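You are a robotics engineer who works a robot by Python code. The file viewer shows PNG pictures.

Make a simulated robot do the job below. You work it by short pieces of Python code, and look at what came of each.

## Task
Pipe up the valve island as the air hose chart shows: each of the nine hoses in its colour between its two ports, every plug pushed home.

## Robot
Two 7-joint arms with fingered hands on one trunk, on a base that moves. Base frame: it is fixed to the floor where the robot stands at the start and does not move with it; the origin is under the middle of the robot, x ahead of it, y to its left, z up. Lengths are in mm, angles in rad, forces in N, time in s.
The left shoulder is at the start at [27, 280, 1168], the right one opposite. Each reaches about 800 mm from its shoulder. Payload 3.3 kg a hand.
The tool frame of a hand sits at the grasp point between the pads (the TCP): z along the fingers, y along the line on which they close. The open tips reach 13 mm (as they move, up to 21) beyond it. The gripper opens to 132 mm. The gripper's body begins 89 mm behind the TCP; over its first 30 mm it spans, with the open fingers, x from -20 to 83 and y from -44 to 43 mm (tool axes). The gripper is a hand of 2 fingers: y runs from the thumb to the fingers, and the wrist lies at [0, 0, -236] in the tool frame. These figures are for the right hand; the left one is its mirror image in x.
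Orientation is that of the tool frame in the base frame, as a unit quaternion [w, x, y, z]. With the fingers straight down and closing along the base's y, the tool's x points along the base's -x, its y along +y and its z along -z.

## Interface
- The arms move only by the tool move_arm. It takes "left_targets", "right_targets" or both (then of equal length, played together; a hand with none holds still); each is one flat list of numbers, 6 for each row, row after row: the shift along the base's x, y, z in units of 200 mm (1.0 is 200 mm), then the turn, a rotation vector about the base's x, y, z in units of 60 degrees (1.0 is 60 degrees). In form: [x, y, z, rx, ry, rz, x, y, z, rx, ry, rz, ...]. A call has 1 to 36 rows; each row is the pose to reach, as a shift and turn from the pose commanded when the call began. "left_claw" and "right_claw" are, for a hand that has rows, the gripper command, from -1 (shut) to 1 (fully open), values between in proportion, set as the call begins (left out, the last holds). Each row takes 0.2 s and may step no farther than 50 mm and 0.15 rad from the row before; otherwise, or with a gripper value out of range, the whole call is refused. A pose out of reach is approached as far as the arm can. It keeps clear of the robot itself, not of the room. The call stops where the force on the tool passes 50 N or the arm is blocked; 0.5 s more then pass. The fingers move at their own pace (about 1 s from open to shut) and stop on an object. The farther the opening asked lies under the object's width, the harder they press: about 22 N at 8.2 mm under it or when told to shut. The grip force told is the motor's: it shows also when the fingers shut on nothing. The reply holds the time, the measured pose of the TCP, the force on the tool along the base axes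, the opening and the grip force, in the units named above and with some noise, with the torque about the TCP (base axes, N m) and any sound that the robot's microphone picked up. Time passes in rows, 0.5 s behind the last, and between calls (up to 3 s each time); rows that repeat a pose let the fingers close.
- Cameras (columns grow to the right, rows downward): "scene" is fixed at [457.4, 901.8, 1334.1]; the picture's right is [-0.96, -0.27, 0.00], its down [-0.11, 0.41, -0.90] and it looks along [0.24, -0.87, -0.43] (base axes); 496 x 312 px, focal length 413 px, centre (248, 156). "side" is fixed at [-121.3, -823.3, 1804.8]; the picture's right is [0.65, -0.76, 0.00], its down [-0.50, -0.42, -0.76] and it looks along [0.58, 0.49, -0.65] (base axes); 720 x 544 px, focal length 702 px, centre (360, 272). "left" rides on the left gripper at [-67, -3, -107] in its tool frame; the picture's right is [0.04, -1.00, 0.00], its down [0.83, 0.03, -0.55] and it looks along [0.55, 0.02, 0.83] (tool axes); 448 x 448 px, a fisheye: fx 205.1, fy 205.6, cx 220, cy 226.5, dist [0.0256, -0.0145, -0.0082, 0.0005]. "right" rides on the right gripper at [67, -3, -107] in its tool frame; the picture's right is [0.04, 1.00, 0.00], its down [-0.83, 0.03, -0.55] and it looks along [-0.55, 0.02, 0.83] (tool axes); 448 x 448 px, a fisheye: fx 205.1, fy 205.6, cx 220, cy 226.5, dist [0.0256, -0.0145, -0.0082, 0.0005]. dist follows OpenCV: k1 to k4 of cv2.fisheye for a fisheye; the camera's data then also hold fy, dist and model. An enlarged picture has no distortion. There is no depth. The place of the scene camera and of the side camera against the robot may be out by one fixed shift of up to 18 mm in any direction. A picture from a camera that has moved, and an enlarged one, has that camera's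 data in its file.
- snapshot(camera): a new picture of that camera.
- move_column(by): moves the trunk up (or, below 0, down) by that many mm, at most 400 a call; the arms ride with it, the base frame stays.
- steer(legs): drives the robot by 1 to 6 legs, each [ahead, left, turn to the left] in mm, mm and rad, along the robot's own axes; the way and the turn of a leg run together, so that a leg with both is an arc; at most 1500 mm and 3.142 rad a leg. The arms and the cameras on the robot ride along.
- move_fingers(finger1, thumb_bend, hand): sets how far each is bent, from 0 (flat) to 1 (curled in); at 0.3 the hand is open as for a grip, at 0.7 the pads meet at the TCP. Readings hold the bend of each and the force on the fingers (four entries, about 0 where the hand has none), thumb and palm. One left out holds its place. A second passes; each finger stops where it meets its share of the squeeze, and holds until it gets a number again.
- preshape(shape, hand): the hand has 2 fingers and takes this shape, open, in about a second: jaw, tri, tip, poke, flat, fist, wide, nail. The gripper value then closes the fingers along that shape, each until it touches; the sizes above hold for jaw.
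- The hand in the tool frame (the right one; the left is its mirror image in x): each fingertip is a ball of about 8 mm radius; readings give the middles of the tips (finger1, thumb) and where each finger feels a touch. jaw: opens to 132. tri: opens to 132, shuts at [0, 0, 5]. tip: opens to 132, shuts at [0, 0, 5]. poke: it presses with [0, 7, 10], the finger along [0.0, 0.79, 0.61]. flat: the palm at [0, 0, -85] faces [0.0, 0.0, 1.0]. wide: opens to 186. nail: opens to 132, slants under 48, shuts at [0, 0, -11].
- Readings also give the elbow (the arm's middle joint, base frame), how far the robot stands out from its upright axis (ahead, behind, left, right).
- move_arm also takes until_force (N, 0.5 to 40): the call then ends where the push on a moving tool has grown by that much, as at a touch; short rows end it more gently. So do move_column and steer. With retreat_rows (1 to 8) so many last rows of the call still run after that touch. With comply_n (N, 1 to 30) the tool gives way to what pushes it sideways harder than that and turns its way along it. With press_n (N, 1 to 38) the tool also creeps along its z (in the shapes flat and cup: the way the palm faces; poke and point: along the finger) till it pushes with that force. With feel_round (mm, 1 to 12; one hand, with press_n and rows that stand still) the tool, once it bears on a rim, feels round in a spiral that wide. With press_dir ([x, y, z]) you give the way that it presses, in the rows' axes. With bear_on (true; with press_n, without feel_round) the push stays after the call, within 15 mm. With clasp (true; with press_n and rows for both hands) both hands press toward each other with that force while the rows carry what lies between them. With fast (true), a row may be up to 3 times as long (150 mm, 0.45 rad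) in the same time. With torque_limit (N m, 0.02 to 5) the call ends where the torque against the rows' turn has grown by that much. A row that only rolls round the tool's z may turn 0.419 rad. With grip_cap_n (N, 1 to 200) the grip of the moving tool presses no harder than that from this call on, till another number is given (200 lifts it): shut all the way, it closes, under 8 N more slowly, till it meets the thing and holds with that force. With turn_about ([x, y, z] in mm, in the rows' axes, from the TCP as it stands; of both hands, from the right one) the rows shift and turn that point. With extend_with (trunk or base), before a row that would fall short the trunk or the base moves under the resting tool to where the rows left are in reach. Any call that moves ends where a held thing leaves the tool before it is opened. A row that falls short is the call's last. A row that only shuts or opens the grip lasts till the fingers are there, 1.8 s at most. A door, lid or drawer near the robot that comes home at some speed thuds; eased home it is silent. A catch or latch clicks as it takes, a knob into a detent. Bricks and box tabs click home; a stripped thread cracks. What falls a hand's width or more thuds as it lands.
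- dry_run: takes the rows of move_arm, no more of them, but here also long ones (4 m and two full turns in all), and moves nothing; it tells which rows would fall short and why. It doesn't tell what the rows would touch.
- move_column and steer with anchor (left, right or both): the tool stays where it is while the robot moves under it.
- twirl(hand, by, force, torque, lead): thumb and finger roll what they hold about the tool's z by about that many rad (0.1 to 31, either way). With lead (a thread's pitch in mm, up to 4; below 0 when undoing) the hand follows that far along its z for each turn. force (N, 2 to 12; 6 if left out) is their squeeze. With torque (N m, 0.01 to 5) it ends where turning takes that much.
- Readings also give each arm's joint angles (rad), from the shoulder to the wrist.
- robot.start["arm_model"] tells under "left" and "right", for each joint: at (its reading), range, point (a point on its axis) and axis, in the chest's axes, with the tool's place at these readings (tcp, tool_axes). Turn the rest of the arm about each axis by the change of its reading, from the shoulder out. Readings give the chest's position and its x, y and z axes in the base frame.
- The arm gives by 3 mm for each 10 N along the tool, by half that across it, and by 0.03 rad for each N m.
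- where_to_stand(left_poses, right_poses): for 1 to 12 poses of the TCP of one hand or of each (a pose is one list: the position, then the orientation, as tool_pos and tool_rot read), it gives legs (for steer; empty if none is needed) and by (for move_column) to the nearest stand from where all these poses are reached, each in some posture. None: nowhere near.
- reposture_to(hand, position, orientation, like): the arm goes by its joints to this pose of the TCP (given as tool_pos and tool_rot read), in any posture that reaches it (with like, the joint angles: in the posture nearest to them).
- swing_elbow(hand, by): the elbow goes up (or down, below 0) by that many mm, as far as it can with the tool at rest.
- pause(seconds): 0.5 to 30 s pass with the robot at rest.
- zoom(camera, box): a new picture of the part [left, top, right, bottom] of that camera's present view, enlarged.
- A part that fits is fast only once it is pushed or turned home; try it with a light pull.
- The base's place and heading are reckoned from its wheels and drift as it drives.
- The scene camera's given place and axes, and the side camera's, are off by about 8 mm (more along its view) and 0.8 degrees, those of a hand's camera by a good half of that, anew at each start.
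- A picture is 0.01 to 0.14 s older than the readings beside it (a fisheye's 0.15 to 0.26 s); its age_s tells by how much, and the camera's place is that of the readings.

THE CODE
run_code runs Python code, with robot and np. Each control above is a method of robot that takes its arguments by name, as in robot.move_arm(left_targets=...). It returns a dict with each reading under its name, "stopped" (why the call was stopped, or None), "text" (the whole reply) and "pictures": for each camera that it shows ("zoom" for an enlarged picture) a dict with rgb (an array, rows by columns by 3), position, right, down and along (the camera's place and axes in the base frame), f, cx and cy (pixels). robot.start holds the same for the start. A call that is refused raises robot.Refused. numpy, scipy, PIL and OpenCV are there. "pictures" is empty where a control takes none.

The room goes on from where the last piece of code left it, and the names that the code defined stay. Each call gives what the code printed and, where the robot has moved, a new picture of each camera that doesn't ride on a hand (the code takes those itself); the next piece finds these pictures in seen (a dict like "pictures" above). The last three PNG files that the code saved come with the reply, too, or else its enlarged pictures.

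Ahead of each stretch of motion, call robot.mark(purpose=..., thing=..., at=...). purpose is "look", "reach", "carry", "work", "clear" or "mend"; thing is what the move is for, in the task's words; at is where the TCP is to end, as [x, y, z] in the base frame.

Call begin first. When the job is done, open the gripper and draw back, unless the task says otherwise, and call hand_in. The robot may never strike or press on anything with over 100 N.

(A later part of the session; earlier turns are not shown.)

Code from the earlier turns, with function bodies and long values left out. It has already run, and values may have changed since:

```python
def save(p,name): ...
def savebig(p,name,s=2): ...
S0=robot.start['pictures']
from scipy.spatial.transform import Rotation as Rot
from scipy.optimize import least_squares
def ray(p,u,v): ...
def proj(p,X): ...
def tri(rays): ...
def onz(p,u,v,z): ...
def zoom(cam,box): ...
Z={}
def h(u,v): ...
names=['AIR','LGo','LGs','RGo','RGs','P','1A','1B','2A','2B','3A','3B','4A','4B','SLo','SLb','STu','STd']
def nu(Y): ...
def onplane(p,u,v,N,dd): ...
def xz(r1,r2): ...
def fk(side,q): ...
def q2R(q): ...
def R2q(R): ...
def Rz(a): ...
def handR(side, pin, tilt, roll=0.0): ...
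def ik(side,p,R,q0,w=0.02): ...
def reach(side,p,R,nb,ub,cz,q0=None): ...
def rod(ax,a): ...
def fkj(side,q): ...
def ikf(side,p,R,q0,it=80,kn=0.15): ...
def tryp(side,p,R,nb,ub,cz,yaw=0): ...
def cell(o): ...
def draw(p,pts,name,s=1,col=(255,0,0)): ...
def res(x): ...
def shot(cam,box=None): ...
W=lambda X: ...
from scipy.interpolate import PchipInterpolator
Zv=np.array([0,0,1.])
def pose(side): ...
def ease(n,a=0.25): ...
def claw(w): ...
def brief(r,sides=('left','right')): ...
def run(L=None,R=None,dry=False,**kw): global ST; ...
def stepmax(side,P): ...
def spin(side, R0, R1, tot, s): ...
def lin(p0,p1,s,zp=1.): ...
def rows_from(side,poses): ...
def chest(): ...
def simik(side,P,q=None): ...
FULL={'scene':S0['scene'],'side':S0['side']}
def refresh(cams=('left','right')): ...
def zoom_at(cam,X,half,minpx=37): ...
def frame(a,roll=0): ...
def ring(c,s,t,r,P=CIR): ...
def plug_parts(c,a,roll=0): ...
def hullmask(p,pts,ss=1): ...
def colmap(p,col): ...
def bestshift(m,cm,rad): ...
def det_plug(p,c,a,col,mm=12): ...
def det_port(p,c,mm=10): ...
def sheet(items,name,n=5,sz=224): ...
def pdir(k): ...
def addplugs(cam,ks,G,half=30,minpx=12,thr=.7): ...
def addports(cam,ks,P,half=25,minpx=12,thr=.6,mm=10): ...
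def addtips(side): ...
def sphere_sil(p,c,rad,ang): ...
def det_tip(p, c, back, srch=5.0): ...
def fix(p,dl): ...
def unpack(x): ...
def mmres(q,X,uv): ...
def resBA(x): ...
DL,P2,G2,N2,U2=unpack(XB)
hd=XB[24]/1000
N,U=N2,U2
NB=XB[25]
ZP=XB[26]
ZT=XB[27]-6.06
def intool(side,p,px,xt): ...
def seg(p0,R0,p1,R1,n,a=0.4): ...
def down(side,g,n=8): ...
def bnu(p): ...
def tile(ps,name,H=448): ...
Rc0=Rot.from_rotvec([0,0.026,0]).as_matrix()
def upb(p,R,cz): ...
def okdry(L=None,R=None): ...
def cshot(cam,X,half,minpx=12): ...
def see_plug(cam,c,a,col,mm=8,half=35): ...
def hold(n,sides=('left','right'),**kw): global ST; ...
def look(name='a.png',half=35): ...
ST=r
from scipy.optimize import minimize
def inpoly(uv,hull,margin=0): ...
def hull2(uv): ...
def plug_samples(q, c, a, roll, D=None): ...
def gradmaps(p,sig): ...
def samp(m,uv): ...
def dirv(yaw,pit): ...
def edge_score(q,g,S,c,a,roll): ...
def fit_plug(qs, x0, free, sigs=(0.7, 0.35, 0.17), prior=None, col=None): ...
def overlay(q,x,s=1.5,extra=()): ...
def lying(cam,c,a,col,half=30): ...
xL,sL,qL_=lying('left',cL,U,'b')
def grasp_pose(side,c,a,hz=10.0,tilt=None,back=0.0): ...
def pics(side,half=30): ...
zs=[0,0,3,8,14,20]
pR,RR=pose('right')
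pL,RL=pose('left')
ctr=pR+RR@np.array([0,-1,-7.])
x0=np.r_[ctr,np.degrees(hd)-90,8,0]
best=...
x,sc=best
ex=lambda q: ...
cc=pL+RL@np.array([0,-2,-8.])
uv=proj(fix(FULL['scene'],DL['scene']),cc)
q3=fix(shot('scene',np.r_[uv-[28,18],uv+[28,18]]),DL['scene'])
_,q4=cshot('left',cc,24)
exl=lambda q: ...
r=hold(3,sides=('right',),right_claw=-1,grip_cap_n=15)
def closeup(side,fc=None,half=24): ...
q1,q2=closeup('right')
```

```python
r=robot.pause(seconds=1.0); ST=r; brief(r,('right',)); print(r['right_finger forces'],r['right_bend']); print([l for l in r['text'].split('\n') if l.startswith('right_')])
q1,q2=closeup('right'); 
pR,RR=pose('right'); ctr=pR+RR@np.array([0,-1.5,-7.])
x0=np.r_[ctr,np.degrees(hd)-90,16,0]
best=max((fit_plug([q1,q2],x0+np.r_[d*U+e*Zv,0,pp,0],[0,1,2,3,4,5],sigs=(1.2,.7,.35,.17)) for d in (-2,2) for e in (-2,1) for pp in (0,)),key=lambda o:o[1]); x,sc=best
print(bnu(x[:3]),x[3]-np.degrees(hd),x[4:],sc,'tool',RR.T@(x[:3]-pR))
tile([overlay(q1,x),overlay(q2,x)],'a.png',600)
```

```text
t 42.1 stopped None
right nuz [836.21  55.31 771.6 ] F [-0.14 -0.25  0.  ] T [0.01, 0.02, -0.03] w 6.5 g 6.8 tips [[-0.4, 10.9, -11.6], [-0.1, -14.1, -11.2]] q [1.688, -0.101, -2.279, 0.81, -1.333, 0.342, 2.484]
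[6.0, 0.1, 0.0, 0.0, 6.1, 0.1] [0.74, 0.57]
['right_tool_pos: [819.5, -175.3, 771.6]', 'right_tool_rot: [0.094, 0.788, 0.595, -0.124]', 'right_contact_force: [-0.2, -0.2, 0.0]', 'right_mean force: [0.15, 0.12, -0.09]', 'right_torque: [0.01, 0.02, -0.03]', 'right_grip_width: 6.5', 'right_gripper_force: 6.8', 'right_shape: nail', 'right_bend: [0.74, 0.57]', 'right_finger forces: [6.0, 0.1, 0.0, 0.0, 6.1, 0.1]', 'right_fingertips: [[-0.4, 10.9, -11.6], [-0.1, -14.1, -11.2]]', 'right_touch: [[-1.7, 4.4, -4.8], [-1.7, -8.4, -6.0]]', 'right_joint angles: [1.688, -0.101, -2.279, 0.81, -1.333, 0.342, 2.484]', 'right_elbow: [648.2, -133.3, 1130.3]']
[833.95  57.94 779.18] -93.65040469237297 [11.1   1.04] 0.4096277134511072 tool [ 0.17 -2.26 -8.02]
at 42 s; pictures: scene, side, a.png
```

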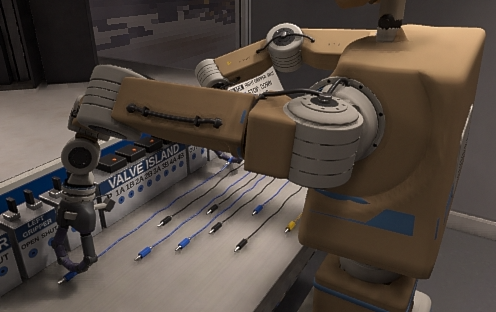

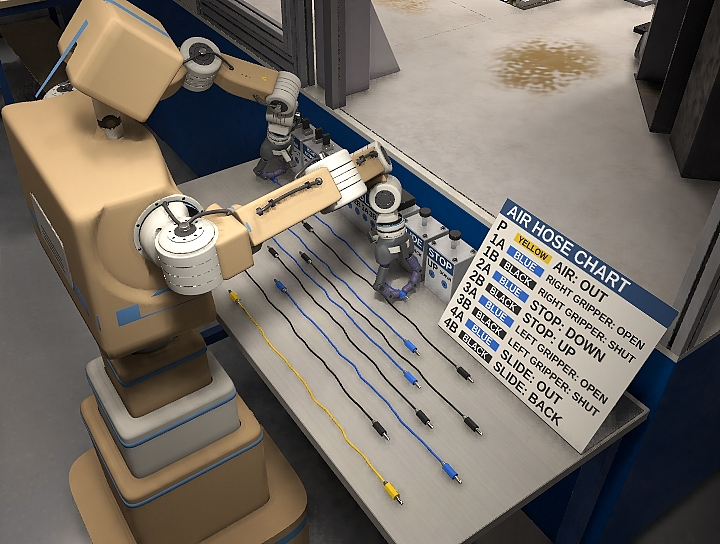

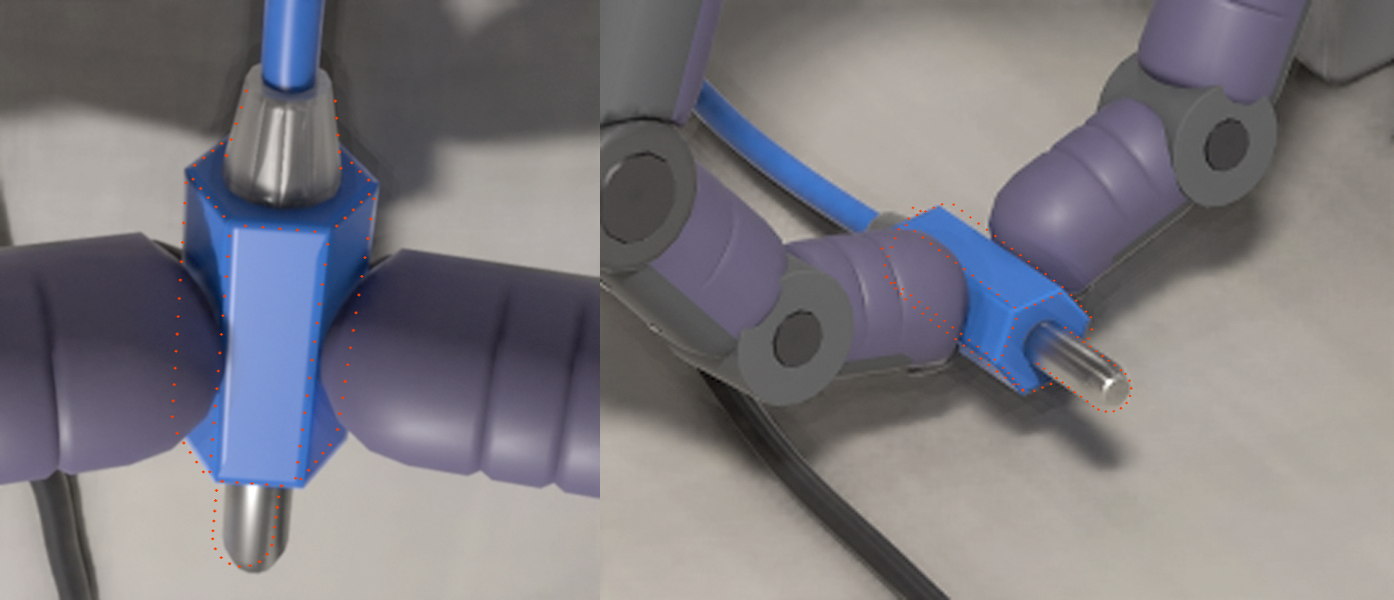

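```python
TZ=-14.0
def fit_held(qs,x0,sigs=(1.0,.6,.3,.17),free=(0,1,2,3,4,5),prior=None):
    # as fit_plug, but every view after the first may be shifted a little in its picture plane
    x=np.array(x0,float); free=np.array(free); m=len(qs)-1; scl=np.r_[np.array([1,1,1,3,3,8.])[free],np.ones(2*m)]; sh=np.zeros(2*m); k=len(free)
    for sg in sigs:
        c=x[:3]; a=dirv(*np.radians(x[3:5])); rl=np.radians(x[5])
        Ss=[plug_samples(q,c,a,rl) for q in qs]; gs=[gradmaps(q,max(.8,sg*np.linalg.norm(proj(q,c+q['right'])-proj(q,c)))) for q in qs]
        def f(y):
            y=y*scl; z=x.copy(); z[free]+=y[:k]; s2=sh+y[k:]; t=0
            for i,(q,g,S) in enumerate(zip(qs,gs,Ss)):
                off=0 if i==0 else s2[2*i-2]*q['right']+s2[2*i-1]*q['down']
                t-=edge_score(q,g,S,z[:3]+off,dirv(*np.radians(z[3:5])),np.radians(z[5]))
            return t+0.002*(s2**2).sum()+(prior(z) if prior else 0)
        n_=len(scl); r=minimize(f,np.zeros(n_),method='Nelder-Mead',options=dict(initial_simplex=np.vstack([np.zeros(n_),np.eye(n_)*sg*1.5]),xatol=.02,fatol=1e-4,maxiter=1500,adaptive=True))
        x[free]+=(r.x*scl)[:k]; sh+=(r.x*scl)[k:]
    xs=[x.copy()]
    for i in range(1,len(qs)):
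        z=x.copy(); z[:3]+=sh[2*i-2]*qs[i]['right']+sh[2*i-1]*qs[i]['down']; xs.append(z)
    return xs,-r.fun/len(qs),sh
xs,sc,sh=fit_held([q1,q2],x,sigs=(.6,.3,.17,.17)); x=xs[0]
print(bnu(x[:3]),x[3]-np.degrees(hd),x[4:],sc,sh,'tool',RR.T@(x[:3]-pR))
tile([overlay(q1,xs[0]),overlay(q2,xs[1])],'a.png',600)
pL,RL=pose('left'); T10=np.radians(10)
c0_=np.array(xL[:3])-N*4
g=grasp_pose('left',c0_,U,19,tilt=T10,back=4)
robot.mark(purpose='mend',thing='blue hose for 2A',at=[float(v) for v in g[0]])
r=run(L=seg(pL,RL,g[0]+[0,0,6],g[1],3),left_claw=claw(22),grip_cap_n=200); brief(r,('left',))
refresh(('left',)); xL,sL,qL_=lying('left',c0_,U,'b'); print(bnu(xL[:3]),xL[3]-np.degrees(hd),sL); tile([overlay(qL_,xL)],'b.png',600)
```

```text
[834.29  58.06 779.41] -91.92200237832586 [11.65 -0.11] 0.5027804879622262 [-1.03  0.78] tool [ 0.21 -1.91 -8.28]
t 43.2 stopped None
left nuz [838.78 623.75 773.9 ] F [0.48 0.86 0.4 ] T [-0.02, -0.01, -0.02] w 20.1 g 0.0 tips [[-0.4, 18.6, -11.4], [-0.2, -20.0, -11.0]] q [1.738, 0.337, -2.194, 1.04, -1.225, 0.251, 2.29]
  > left joints allow a turn about the tool's z of: [5.411, -0.873]
[838.64 626.9  768.19] 92.28289531422254 0.6057850598111497
at 43 s; pictures: scene, side, a.png, b.png
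```

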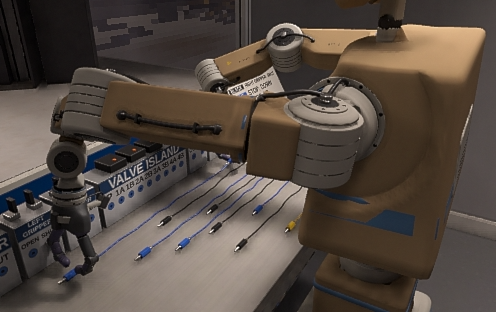

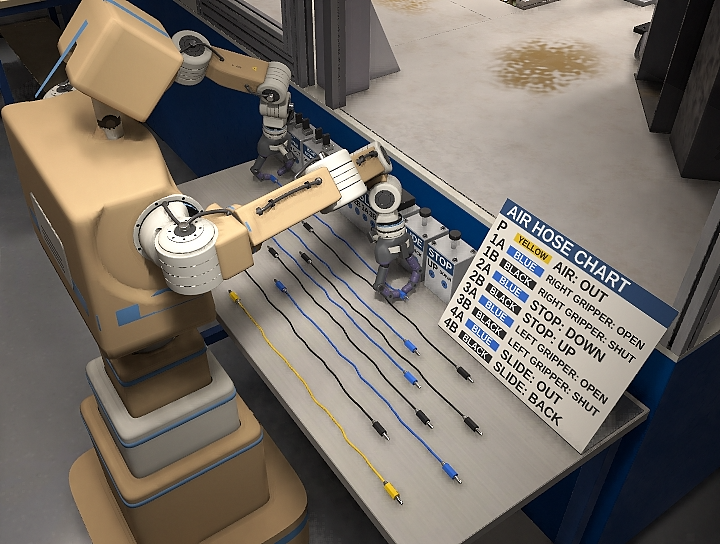

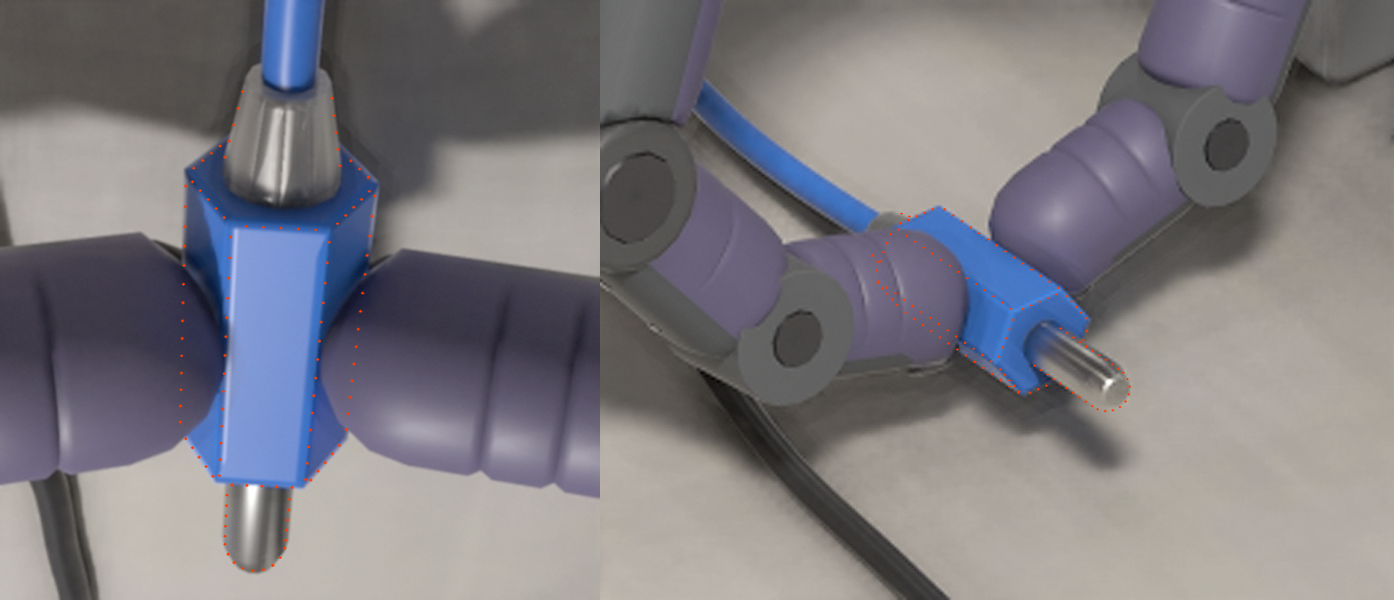

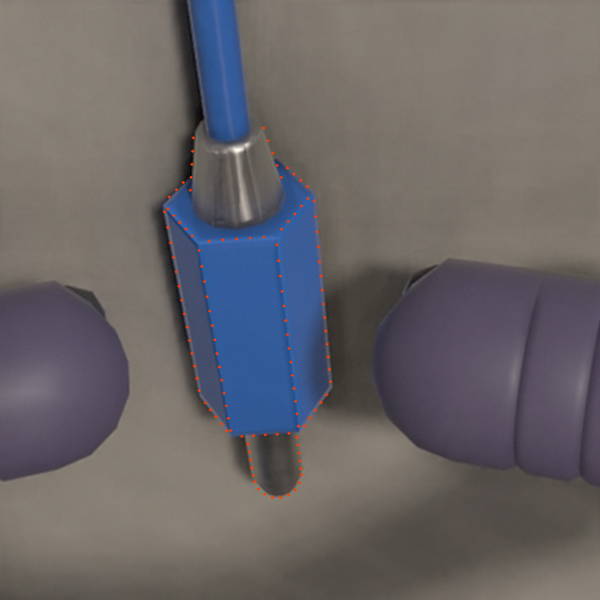

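```python
g=grasp_pose('left',xL[:3]-N*.5,U,11,tilt=T10,back=3.5); print(bnu(g[0]))
robot.mark(purpose='mend',thing='blue hose for 2A',at=[float(v) for v in g[0]])
r=run(L=down('left',g,3)); 
r=hold(3,sides=('left',),press_n=3,press_dir=[0,0,-1]); brief(r,('left',)); print(r['left_finger forces'])
r=hold(5,sides=('left',),left_claw=-1,grip_cap_n=200,press_n=3,press_dir=[0,0,-1]); brief(r,('left',)); print(r['left_finger forces'],r.get('left_touch'))
q1,q2=closeup('left'); tile([overlay(q1,None),overlay(q2,None)],'a.png',600)
```

```text
[838.14 625.83 759.34]
t 44.9 stopped None
left nuz [837.26 626.54 756.6 ] F [-0.4  -0.43  2.  ] T [-0.01, -0.01, -0.02] w 22.2 g 0.0 tips [[-0.4, 18.6, -11.4], [0.4, -19.4, -12.0]] q [1.702, 0.335, -2.197, 1.016, -1.199, 0.239, 2.281]
  > left joints allow a turn about the tool's z of: [5.411, -0.873]
[0.9, 0.0, 0.0, 0.1, 0.8, 0.1]
t 46.5 stopped None
left nuz [836.83 626.21 757.1 ] F [-0.44  0.08  3.6 ] T [-0.08, 0.01, 0.02] w 8.4 g 22.1 tips [[-0.6, 10.0, -12.4], [0.9, -12.4, -12.8]] q [1.702, 0.337, -2.196, 1.018, -1.201, 0.237, 2.283]
  > left joints allow a turn about the tool's z of: [5.411, -0.873]
[17.3, 0.0, 0.0, 0.1, 18.1, 0.1] [[2.0, 5.2, -7.8], [1.2, -7.4, -8.2]]
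at 47 s; pictures: scene, side, a.png
```

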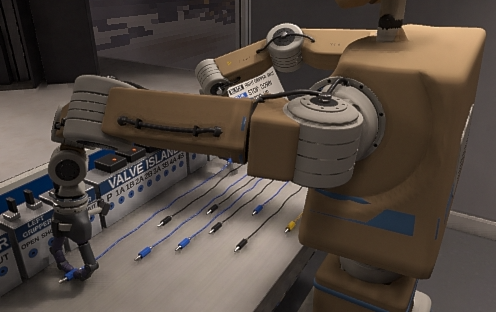

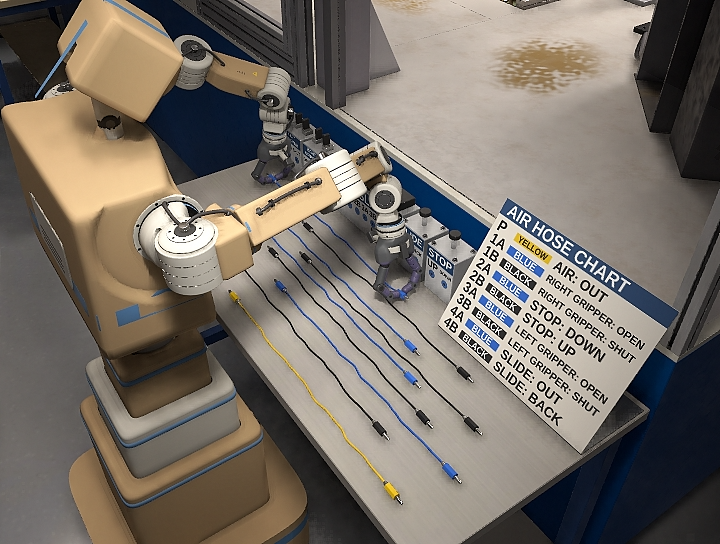

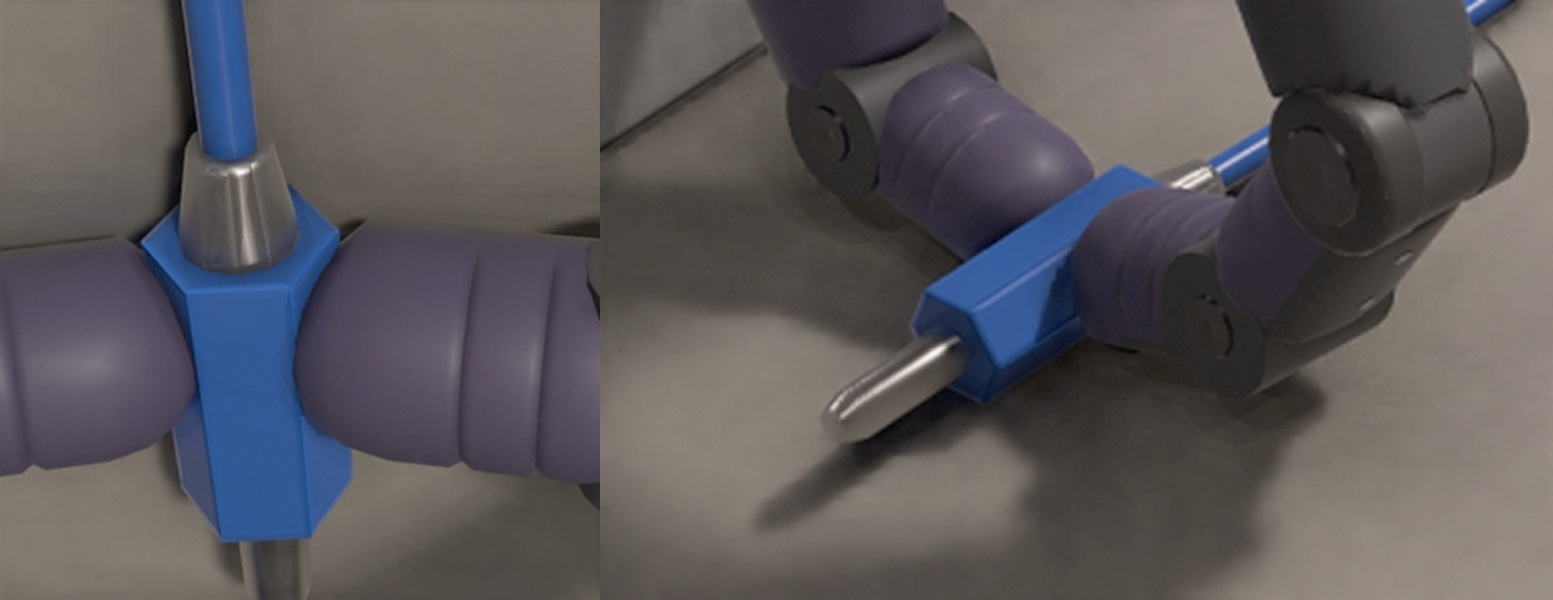

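```python
pL,RL=pose('left'); pR,RR=pose('right')
robot.mark(purpose='carry',thing='blue hose for 2A',at=[float(v) for v in pL+[0,0,18]])
zs=[1,2.2,3.6,5.2,8,12,18]
r=run([(pL+Zv*z-U*z/8,RL) for z in zs],[(pR+Zv*z/6,RR) for z in zs],right_claw=-1,grip_cap_n=200); brief(r); print(r['left_finger forces'],r['right_finger forces'],r.get('left_touch'),r.get('right_touch'))
q1,q2=closeup('left'); q3,q4=closeup('right'); tile([overlay(q1,None),overlay(q2,None)],'a.png',500); tile([overlay(q3,None),overlay(q4,None)],'b.png',500)
```

```text
t 48.4 stopped None
left nuz [837.15 624.74 775.  ] F [-0.33 -0.3  -0.7 ] T [-0.02, -0.04, -0.01] w 6.3 g 10.4 tips [[0.1, 10.2, -11.2], [-0.2, -12.3, -12.2]] q [1.738, 0.346, -2.178, 1.049, -1.237, 0.241, 2.288]
right nuz [835.79  54.98 776.7 ] F [ 0.16 -0.58  0.2 ] T [0.01, -0.02, 0.01] w 5.8 g 9.8 tips [[-0.4, 10.9, -11.6], [-0.5, -13.6, -11.3]] q [1.696, -0.096, -2.272, 0.82, -1.34, 0.34, 2.484]
  > left joints allow a turn about the tool's z of: [5.411, -0.873]
  > right joints allow a turn about the tool's z of: [0.524, -5.585]
[7.2, 0.0, 0.0, 0.0, 7.2, 0.1] [8.3, 0.0, 0.0, 0.0, 8.2, 0.0] [[1.5, 4.9, -7.9], [2.4, -7.9, -6.7]] [[-1.0, 4.8, -5.1], [-2.9, -7.4, -6.2]]
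at 48 s; pictures: scene, side, a.png, b.png
```

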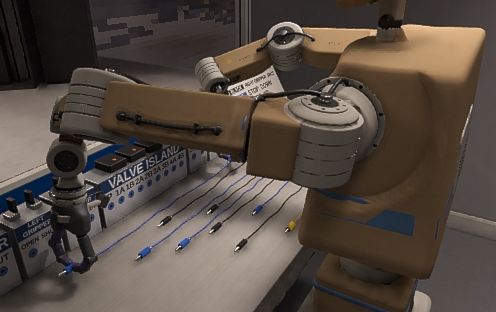

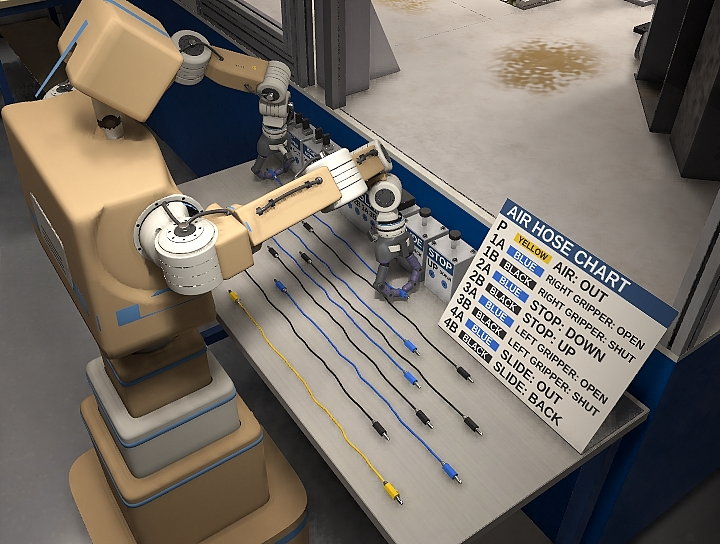

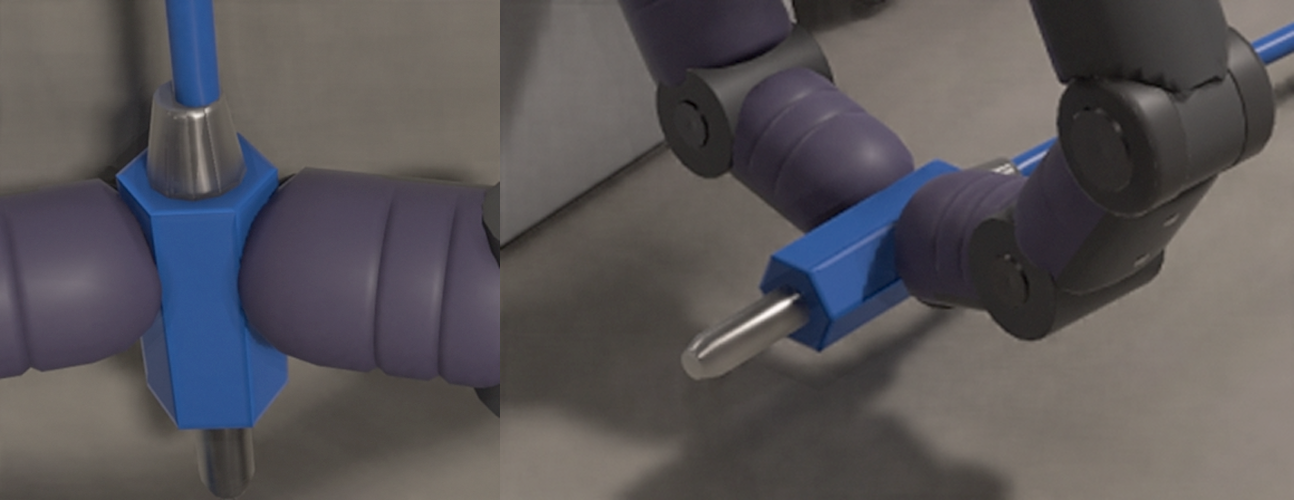

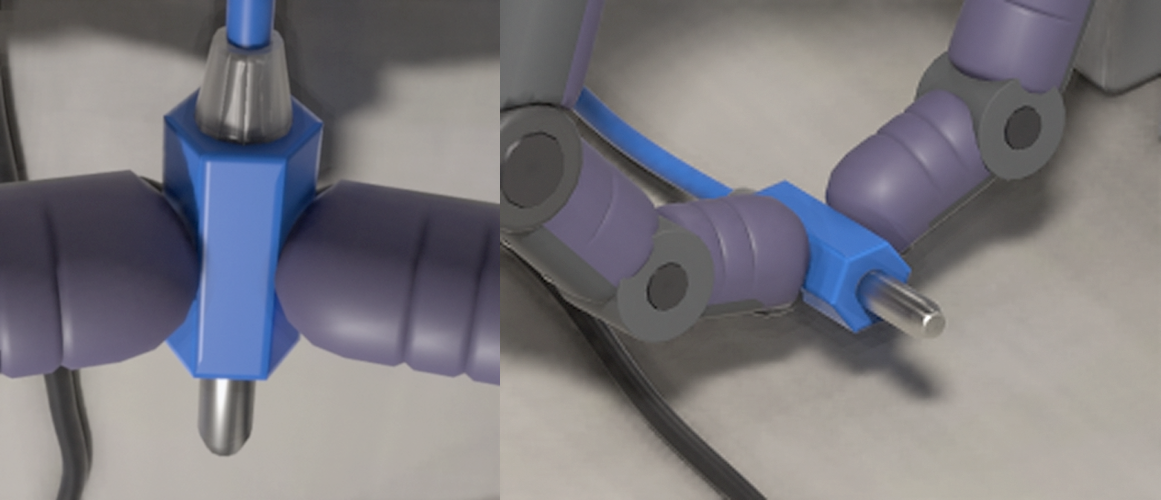

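```python
HELD={}
def x_from(side,ct,at,rl=0):
    p0,R0=pose(side); c=p0+R0@ct; a=R0@at
    a_,s_,t_=frame(a); up=-R0[:,2]; roll=np.degrees(np.arctan2(-(up@s_),up@t_))
    return np.r_[c,np.degrees(np.arctan2(a[1],a[0])),np.degrees(np.arcsin(a[2])),roll+rl]
def store(side,x):
    p0,R0=pose(side); a=dirv(*np.radians(x[3:5])); ct=R0.T@(x[:3]-p0); at=R0.T@a
    rl=x[5]-x_from(side,ct,at)[5]; HELD[side]=(ct,at,rl)
    sg=1 if side=='left' else -1
    print(side,'in tool: centre',ct,'ahead',round(ct[0]*sg,1),'rel tilt',round(np.degrees(np.arcsin(at[2])),1),'rel yaw',round(np.degrees(np.arcsin(at[1])),1),'roll',round(rl,1),'tip',ct+29*at)
def measure_held(side,qs,inits=None):
    sg=1 if side=='left' else -1
    if inits is None: inits=[(np.array([sg*ax,-1.5,-8.]),np.array([sg*np.cos(t),0,np.sin(t)]),0) for ax in (0,4,7) for t in np.radians([-2,7])]
    res=[fit_held(qs,x_from(side,*i)) for i in inits]; xs,sc,sh=max(res,key=lambda o:o[1])
    xs,sc,sh=fit_held(qs,xs[0],sigs=(.6,.3,.17,.17)) if len(qs)==1 else (xs,sc,sh)
    print('score',round(sc,3),'shift',sh); store(side,xs[0]); return xs
q1=cshot('left',pose('left')[0]+pose('left')[1]@np.array([6,-1,-7.]),28)[1]
xl=measure_held('left',[q1,q2]); xr=measure_held('right',[q3,q4])
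tile([overlay(q1,xl[0]),overlay(q2,xl[1])],'a.png',500); tile([overlay(q3,xr[0]),overlay(q4,xr[1])],'b.png',500)
```

```text
score 0.463 shift [0.31 1.03]
left in tool: centre [ 2.78 -0.58 -9.  ] ahead 2.8 rel tilt 4.5 rel yaw -1.5 roll 3.2 tip [31.68 -1.32 -6.74]
score 0.502 shift [-0.84  0.1 ]
right in tool: centre [ 1.48 -1.14 -5.82] ahead -1.5 rel tilt 4.2 rel yaw -1.3 roll -3.6 tip [-27.43  -1.79  -3.7 ]
at 48 s; pictures: a.png, b.png
```

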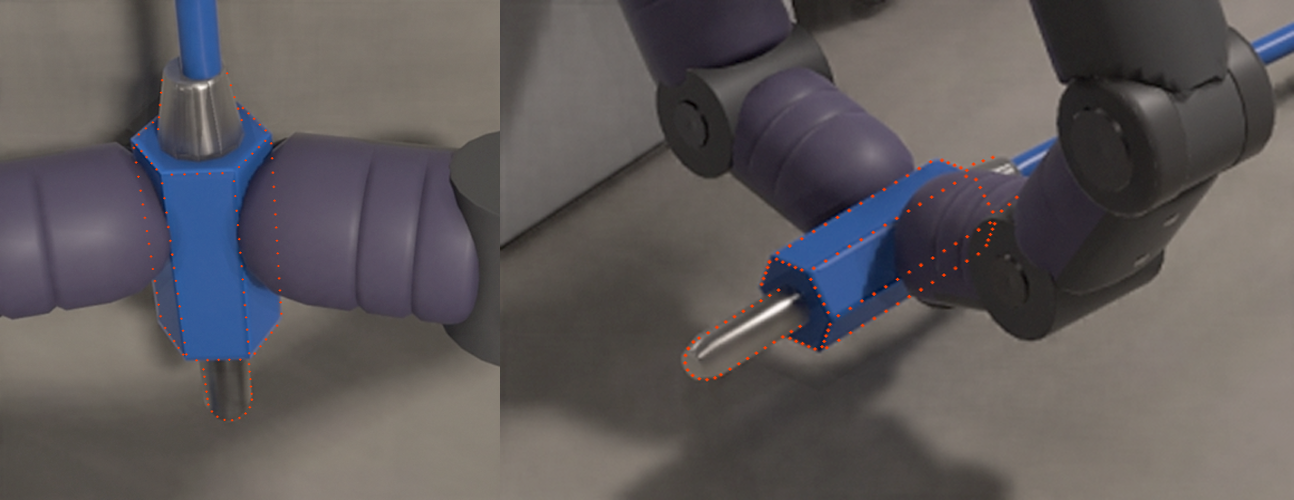

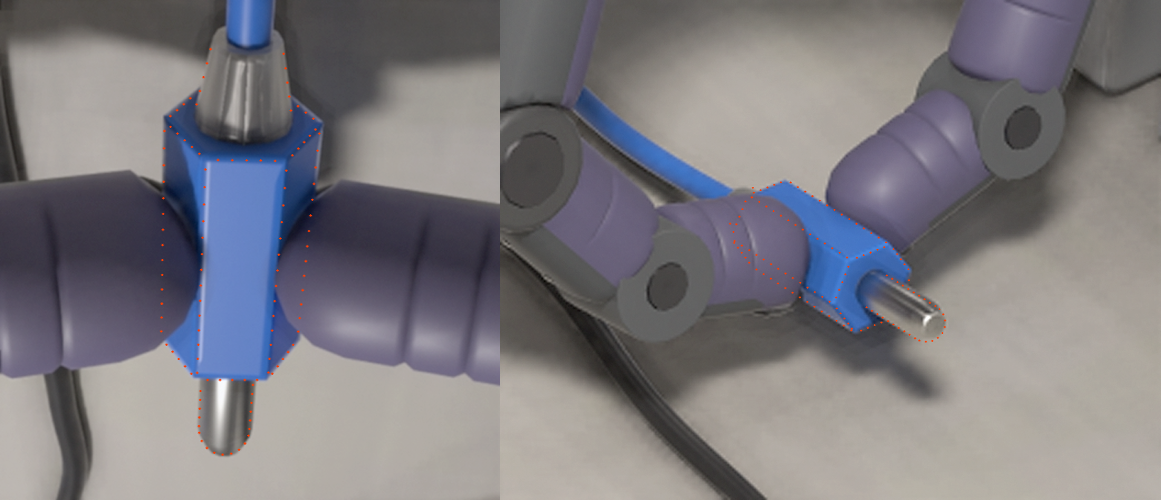

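```python
sdF=fix(S0['side'],DL['side']); scF=fix(S0['scene'],DL['scene'])
for nm,a_,b_ in [('chart TL',(507,198),(204,66)),('chart BL',(437.5,326),(244.5,151)),('chart BR',(582,453),(295.5,116.5)),('chart TR',(678,312),(266,47))]:
    X,e=tri([ray(sdF,*a_),ray(scF,*b_)]); print(nm,bnu(X),np.array(e))
sB=fix(Z['sideB'],DL['side']); sA=fix(Z['sideA'],DL['side']); cB=fix(Z['sceneB'],DL['scene']); cA=fix(Z['sceneA'],DL['scene'])
print('stop top front',bnu(onplane(sB,563,335,N,NB)),'bottom',bnu(onplane(sB,428,432,N,NB)),'island top',bnu(onplane(sB,300,126,N,NB)))
ztop=onplane(sB,563,335,N,NB)[2]
print('valve front bottom',bnu(onz(sB,303,100,ztop)),'knob base',bnu(onz(sB,558,262,ztop)),'jaw base',bnu(onz(sA,366,257,ztop)),'air knob',bnu(onz(sA,187,97,ztop)))
for nm,px,base in [('valve top',(303,62),onz(sB,303,100,ztop)),('knob top',(564,196),onz(sB,558,262,ztop))]: print(nm,bnu(onplane(sB,*px,N,base@N)))
print('jaw top',bnu(onplane(sA,366,180,N,onz(sA,366,257,ztop)@N+8)),'air top',bnu(onplane(sA,187,58,N,onz(sA,187,97,ztop)@N)))
for px in [(387,134),(252,311)]: print('edge',bnu(onz(scF,*px,ZT)))
print('base',bnu(np.r_[ST['robot x, y, heading'][:2],0]),'chest',bnu(np.array(ST['chest position'])),'heading',np.degrees(ST['robot x, y, heading'][2]-hd))
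a=shot('scene',[250,200,450,312]); savebig(a,'a.png'); b=shot('side',[60,250,330,480]); save(b,'b.png')
```

```text
chart TL [ 995.82  -48.99 1026.29] [0.15 0.15]
chart BL [847.99 -50.17 764.58] [1.44 1.44]
chart BR [ 848.33 -438.14  766.22] [2.92 2.92]
chart TR [ 988.27 -439.74 1027.04] [4.48 4.48]
stop top front [904.42 -21.21 884.72] bottom [904.42  62.81 765.9 ] island top [904.42 174.35 883.47]
valve front bottom [917.69 189.56 884.72] knob base [937.17  20.44 884.72] jaw base [927.82 498.82 884.72] air knob [939.7  715.51 884.72]
valve top [917.69 191.01 906.51]
knob top [937.17  21.53 922.13]
jaw top [935.82 509.4  925.27] air top [939.7  712.23 911.61]
edge [ 487.45 -441.38  762.13]
edge [488.07 522.94 762.13]
base [343.12 284.49   0.  ] chest [ 357.16  280.06 1129.5 ] heading 0.3312995058704454
at 48 s; pictures: a.png, b.png
```

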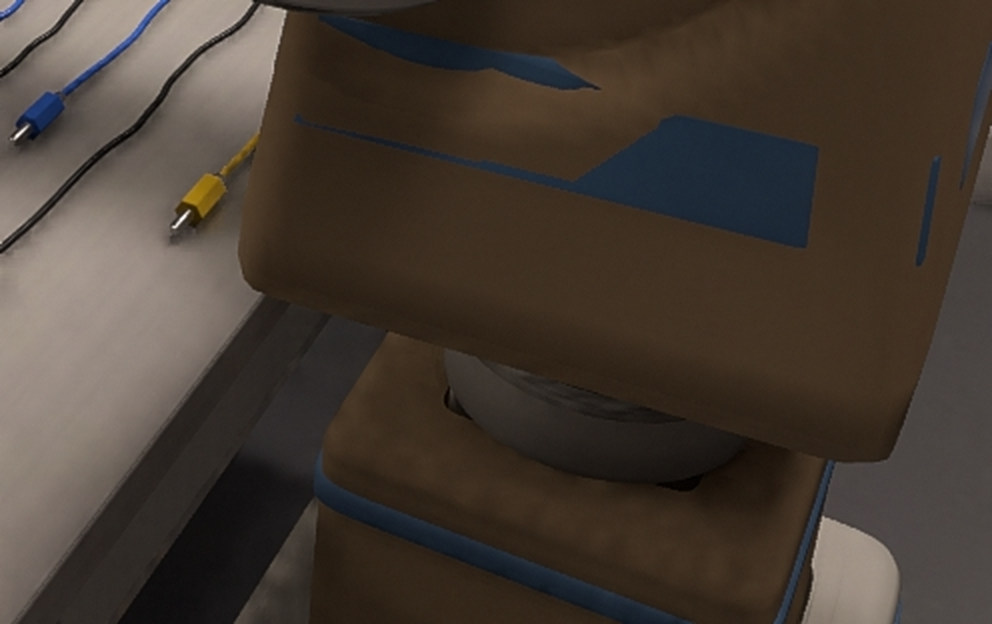

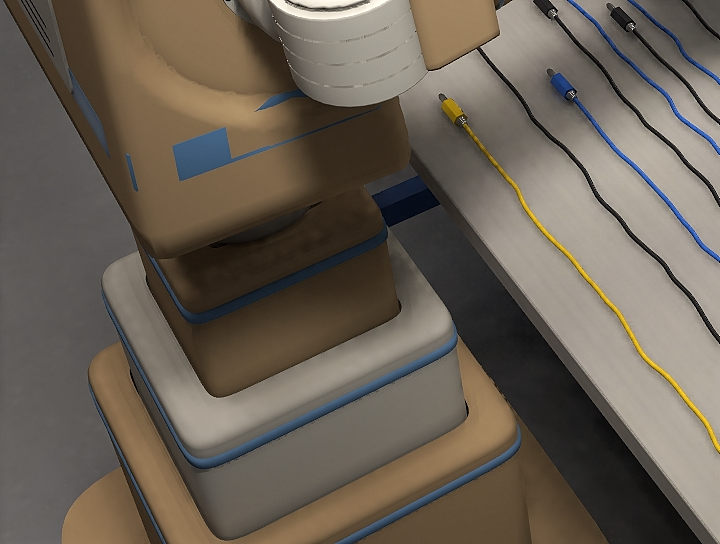

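```python
qs=np.array([1.7,.1,-2.0,.8,-1.2,.2,.9])
def upb(p,R,cz): return ikf('right',Rc0.T@(np.array(p)-np.array([13,0,cz])),Rc0.T@R,qs,it=100)
def cell(o): return ('%.2f/%.1f'%(o[2],o[0][3])) if o[1]<1 else '  --    '
rels=(-400,-300,-250,-200,-150,-100,-50,0)
print(rels)
for cz in (1130,1090):
  for tl in (4.5,10):
    for rl in (-15,0,15):
      print(cz,tl,rl,[cell(upb([888-371,rel,804],handR('right',[1,0,0],np.radians(tl),np.radians(rl)),cz)) for rel in rels])
```

```text
(-400, -300, -250, -200, -150, -100, -50, 0)
1130 4.5 -15 ['0.17/1.0', '0.16/1.0', '0.16/0.9', '0.14/0.7', '  --    ', '  --    ', '  --    ', '  --    ']
1130 4.5 0 ['0.23/0.9', '0.25/1.0', '0.25/1.0', '0.25/1.0', '0.25/0.9', '0.19/0.6', '  --    ', '  --    ']
1130 4.5 15 ['0.30/0.6', '0.32/1.0', '0.34/1.1', '0.35/1.1', '0.36/1.0', '0.36/0.9', '0.34/0.8', '0.13/0.6']
1130 10 -15 ['0.20/1.2', '0.20/1.2', '0.19/1.1', '0.18/1.0', '0.15/0.8', '  --    ', '  --    ', '  --    ']
1130 10 0 ['0.27/1.1', '0.28/1.3', '0.28/1.2', '0.28/1.2', '0.28/1.1', '0.26/0.9', '0.11/0.7', '  --    ']
1130 10 15 ['0.33/0.9', '0.36/1.2', '0.37/1.3', '0.38/1.3', '0.38/1.2', '0.38/1.2', '0.37/1.0', '0.26/0.8']
1090 4.5 -15 ['0.15/1.0', '0.15/1.0', '0.15/1.0', '0.14/0.8', '0.02/0.6', '  --    ', '  --    ', '  --    ']
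1090 4.5 0 ['0.20/0.9', '0.23/1.1', '0.24/1.1', '0.24/1.0', '0.24/0.9', '0.21/0.7', '0.01/0.7', '  --    ']
1090 4.5 15 ['0.26/0.7', '0.30/1.1', '0.32/1.1', '0.33/1.1', '0.34/1.1', '0.35/1.0', '0.35/0.8', '0.15/0.7']
1090 10 -15 ['0.18/1.2', '0.18/1.3', '0.18/1.2', '0.17/1.1', '0.15/0.9', '  --    ', '  --    ', '  --    ']
1090 10 0 ['0.24/1.2', '0.26/1.3', '0.27/1.3', '0.27/1.2', '0.27/1.2', '0.26/1.0', '0.12/0.7', '  --    ']
1090 10 15 ['0.29/1.0', '0.33/1.3', '0.35/1.3', '0.36/1.3', '0.37/1.3', '0.37/1.2', '0.37/1.1', '0.27/0.9']
at 48 s; pictures: none, as the robot has not moved
```

```python
def B(n_,u_,z_): return N*n_+U*u_+Zv*z_
def pin(psi): return N*np.cos(psi)+U*np.sin(psi)
def hR(side,psi,tilt,roll=0.): return handR(side,pin(np.radians(psi)),np.radians(tilt),np.radians(roll))
def base(): 
    x_,y_,h_=ST['robot x, y, heading']; return np.array([x_,y_,0])@N,np.array([x_,y_,0])@U,h_
def drive(nb,ub,yaw=0.,**kw):
    global ST
    x_,y_,h_=ST['robot x, y, heading']; dth=hd+np.radians(yaw)-h_
    if abs(dth)<0.012: dth=0.
    D=(B(nb,ub,0)-np.array([x_,y_,0])); v=Rz(-h_)@D
    v=Rz(-dth/2)@v/np.sinc(dth/2/np.pi)
    r=robot.steer(legs=[[float(v[0]),float(v[1]),float(dth)]],**kw); ST=r; return r
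def spline(side,keys,n,a=.3):
    # keys: (t, position, orientation); starts at the present pose
    p0,R0=pose(side); ts=[0]+[k[0] for k in keys]; ps=np.array([p0]+[k[1] for k in keys])
    vs=np.array([np.zeros(3)]+[Rot.from_matrix(k[2]@R0.T).as_rotvec() for k in keys])
    fp=PchipInterpolator(ts,np.array([bnu(p) for p in ps])); fr=PchipInterpolator(ts,vs)
    return [(B(*fp(t)),Rot.from_rotvec(fr(t)).as_matrix()@R0) for t in ease(n,a)]
pL,RL=pose('left'); pR,RR=pose('right'); l=bnu(pL); rr=bnu(pR); ub=base()[1]
PL=spline('left',[(.25,B(l[0]-10,l[1]-10,830),hR('left',88,9)),(.55,B(l[0]-35,l[1]-48,895),hR('left',74,8)),(1,B(735,ub+215,945),hR('left',45,6))],14)
PR=spline('right',[(.25,B(rr[0]-10,rr[1]+2,830),hR('right',-88,14)),(.55,B(rr[0]-35,rr[1]+5,895),hR('right',-74,10)),(1,B(735,ub-215,945),hR('right',-45,6))],14)
print(stepmax('left',PL),stepmax('right',PR))
if okdry(PL,PR):
    robot.mark(purpose='carry',thing='blue hose for 2A',at=[float(v) for v in PR[-1][0]])
    r=run(PL,PR); brief(r)
```

```text
(np.float64(25.459071026087926), np.float64(0.10202460422456827)) (np.float64(22.792433502213147), np.float64(0.10271186077053852))
t 52.2 stopped None
left nuz [736.3  498.89 943.6 ] F [ 0.15 -0.17 -0.4 ] T [0.01, -0.03, 0.02] w 5.8 g 10.3 tips [[0.1, 10.2, -11.2], [-0.2, -12.2, -11.8]] q [2.299, 0.386, -2.056, 1.892, -1.248, 0.44, 2.213]
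right nuz [734.93  69.68 944.6 ] F [-0.36 -0.21 -0.4 ] T [0.0, -0.01, 0.01] w 5.3 g 9.6 tips [[-0.6, 9.7, -9.5], [-0.5, -13.6, -11.3]] q [2.314, 0.363, -2.079, 1.894, -1.213, 0.459, 2.236]
  > left joints allow a turn about the tool's z of: [5.236, -0.698]
  > right joints allow a turn about the tool's z of: [0.698, -5.411]
at 52 s; pictures: scene, side
```

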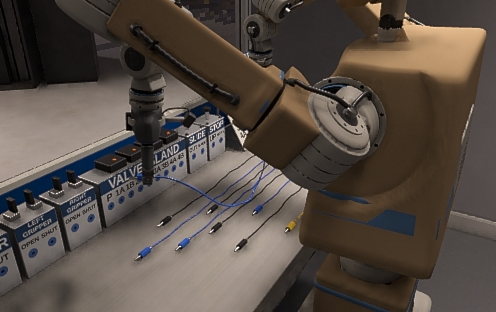

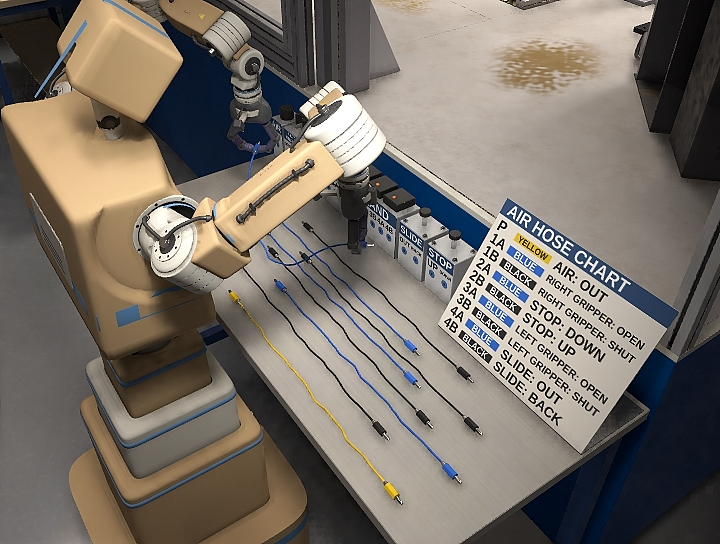

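```python
robot.mark(purpose='carry',thing='blue hose for 2A',at=[float(v) for v in pose('right')[0]+B(28,-70,0)])
r=drive(370,215); brief(r); print(base()); STAND=2
def tcp_for(side,tip,lean=0.,pitch=0.,yaw=0.):
    # lean > 0: the wrist leans to the robot's left; pitch > 0: the pin points up
    ct,at,_=HELD[side]; up=np.array([0,0,-1.]); up=up-at*(up@at); up/=np.linalg.norm(up); Mt=np.stack([at,np.cross(up,at),up],1)
    a=pin(np.radians(yaw))*np.cos(np.radians(pitch))+Zv*np.sin(np.radians(pitch)); a,s_,t_=frame(a); l=np.radians(lean); upw=t_*np.cos(l)+s_*np.sin(l)
    R=np.stack([a,np.cross(upw,a),upw],1)@Mt.T
    return tip-R@(ct+29*at),R
fL=tcp_for('left',P2['2A']-N*16,lean=5,pitch=1); fR=tcp_for('right',P2['STd']-N*24+Zv*2,lean=14,pitch=2)
print(bnu(fL[0]),bnu(fR[0]))
PL=spline('left',[(.5,B(790,385,880),hR('left',16,6,-3)),(1,*fL)],12); PR=spline('right',[(.5,B(785,0,880),hR('right',-16,6,-7)),(1,*fR)],12)
print(stepmax('left',PL),stepmax('right',PR), [np.degrees(np.arcsin(-p[1][:,2]@U)) for p in (PL[5],PL[-1],PR[5],PR[-1])])
ok=okdry(PL+[(fL[0]+N*34,fL[1])],PR+[(fR[0]+N*42,fR[1])]); print(ok)
```

```text
t 54.0 stopped None
left nuz [762.84 429.61 944.5 ] F [-0.4  -0.43  0.4 ] T [-0.01, -0.01, 0.0] w 5.8 g 10.3 tips [[0.1, 10.2, -11.2], [-0.2, -12.2, -11.8]] q [2.299, 0.386, -2.056, 1.892, -1.248, 0.44, 2.213]
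right nuz [761.9    0.73 943.4 ] F [-0.77 -0.22  0.4 ] T [-0.01, -0.02, -0.04] w 5.3 g 9.7 tips [[-0.6, 9.7, -9.5], [-0.5, -13.6, -11.3]] q [2.316, 0.367, -2.077, 1.901, -1.211, 0.45, 2.243]
(np.float64(367.08773082998016), np.float64(211.45925818960018), -0.268)
[857.5  358.78 802.3 ] [853.51   2.79 807.2 ]
(np.float64(23.17339981847556), np.float64(0.11261695749169286)) (np.float64(21.99196986319983), np.float64(0.11419879971544727)) [np.float64(1.2159653187379755), np.float64(4.984766003782466), np.float64(8.355724993400234), np.float64(13.961651842211031)]
True
at 54 s; pictures: scene, side
```

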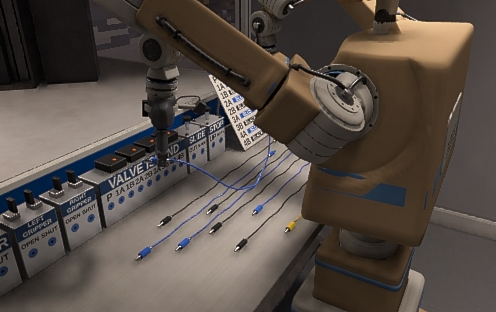

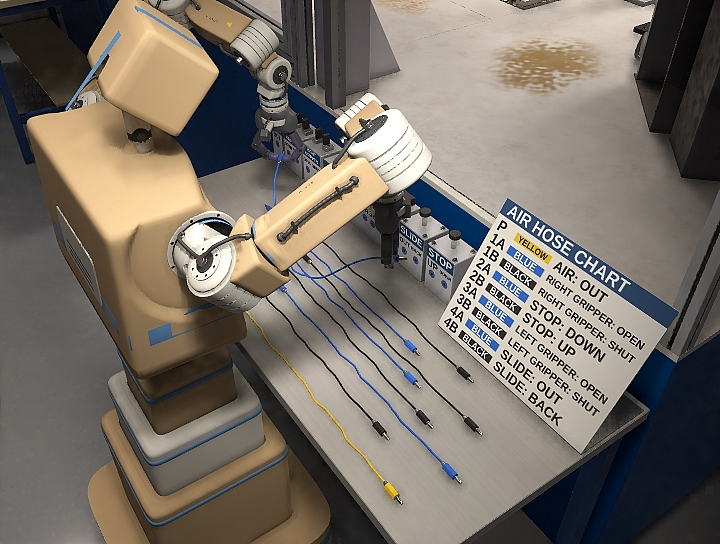

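```python
BM=dict(P={k:bnu(v) for k,v in P2.items()},G={k:bnu(v) for k,v in G2.items()},N=N.copy(),U=U.copy(),hd=hd,ZT=ZT)
TW=[np.eye(3),np.zeros(3)]   # stand-1 frame -> present frame
def fixc(p,cam=None):
    cam=cam or p['cam']; q=fix(p,DL[cam]); q['cam']=cam
    if cam in('scene','side'):
        q['position']=TW[0]@q['position']+TW[1]
        for k in('right','down','along'): q[k]=TW[0]@q[k]
    return q
def applyT(dn,du,dz,dyaw,about):
    global N,U,hd,P2,G2,ZT,ZP,NB,ORG
    Rm=Rz(dyaw); t=about-Rm@about+N*dn+U*du+Zv*dz
    TW[1]=Rm@TW[1]+t; TW[0]=Rm@TW[0]
    P2={k:Rm@v+t for k,v in P2.items()}; G2={k:Rm@v+t for k,v in G2.items()}; N=Rm@N; U=Rm@U; hd+=dyaw; ZT+=dz; ZP+=dz; NB=P2['P']@N
def bnu(p): 
    p=np.asarray(p,float)-TW[1]*[1,1,0]; return np.array([p@N,p@U,p[2]])
def B(n_,u_,z_): return N*n_+U*u_+Zv*z_+TW[1]*[1,1,0]
def dv(n_,u_,z_): return N*n_+U*u_+Zv*z_
def base():
    x_,y_,h_=ST['robot x, y, heading']; b=bnu([x_,y_,0]); return round(b[0],1),round(b[1],1),round(np.degrees(h_-hd),2)
def zat(cam,X,half,minpx=12):
    p=FULL[cam]; q=fixc(p,cam); H,Wd=p['rgb'].shape[:2]; d=np.asarray(X)-q['position']; D=np.linalg.norm(d)
    if d@q['along']<D*np.cos(np.radians(52)): return None
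    uv=proj(q,X); hp=max(half/D*p['f'],minpx); hw=hp*Wd/H
    if not(4<=uv[0]<Wd-4 and 4<=uv[1]<H-4): return None
    return fixc(shot(cam,[max(0,uv[0]-hw),max(0,uv[1]-hp),min(Wd,uv[0]+hw),min(H,uv[1]+hp)]),cam)
def cshot(cam,X,half,minpx=12):
    q=zat(cam,X,half,minpx); return (q,q)
FILLED=set()
def port_obs(cam,ks=None,mm=9,maxd=420,thr=.8):
    out=[]
    for k in (ks or names):
        if k in FILLED: continue
        q0=fixc(FULL[cam],cam); d=P2[k]-q0['position']; D=np.linalg.norm(d)
        if (D>maxd and cam in('left','right')) or d@N/D<.3: continue
        q=zat(cam,P2[k],22)
        if q is None: continue
        o=det_port(q,P2[k],mm)
        if o is not None and o[1]>thr: out.append((k,q,o[0],o[1]))
    return out
def register(cams=('left','right'),apply=True,show=None,extra=()):
    refresh(cams); ob=[o for c in cams for o in port_obs(c)]
    if show: sheet([(q,uv,f"{q['cam']} {k} {s:.2f}") for k,q,uv,s in ob],show,8,150)
    ab=np.mean([P2[k] for k,_,_,_ in ob],0)
    def f(y):
        Rm=Rz(y[3]/1000); r=[]
        for k,q,uv,s in ob:
            e,D=mmres(q,Rm@(P2[k]-ab)+ab+dv(*y[:3]),uv); r.append(e/(.3+D*.002))
        return np.r_[np.concatenate(r),y[0]/8,y[1]/8,(y[2]+ZP-811.95)/.5,y[3]/12]
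    s=least_squares(f,np.zeros(4),loss='soft_l1'); y=s.x
    print('register',[(q['cam'][0],k) for k,q,_,_ in ob],'dn du dz',y[:3],'yaw deg',round(np.degrees(y[3]/1000),2),'rms',round(np.sqrt(np.mean(s.fun[:-4]**2)),2))
    if apply: applyT(y[0],y[1],y[2],y[3]/1000,ab)
    return ob
ob=register(show='a.png'); print(base())
```

```text
register [('l', 'LGo'), ('l', 'LGs'), ('l', 'RGo'), ('l', '1B'), ('l', '2A'), ('l', '2B'), ('l', '3A'), ('l', '3B'), ('r', 'SLo'), ('r', 'SLb'), ('r', 'STu')] dn du dz [ 0.9  -0.03  0.01] yaw deg -0.22 rms 1.92
(np.float64(366.7), np.float64(209.5), np.float64(0.72))
at 55 s; pictures: a.png
```

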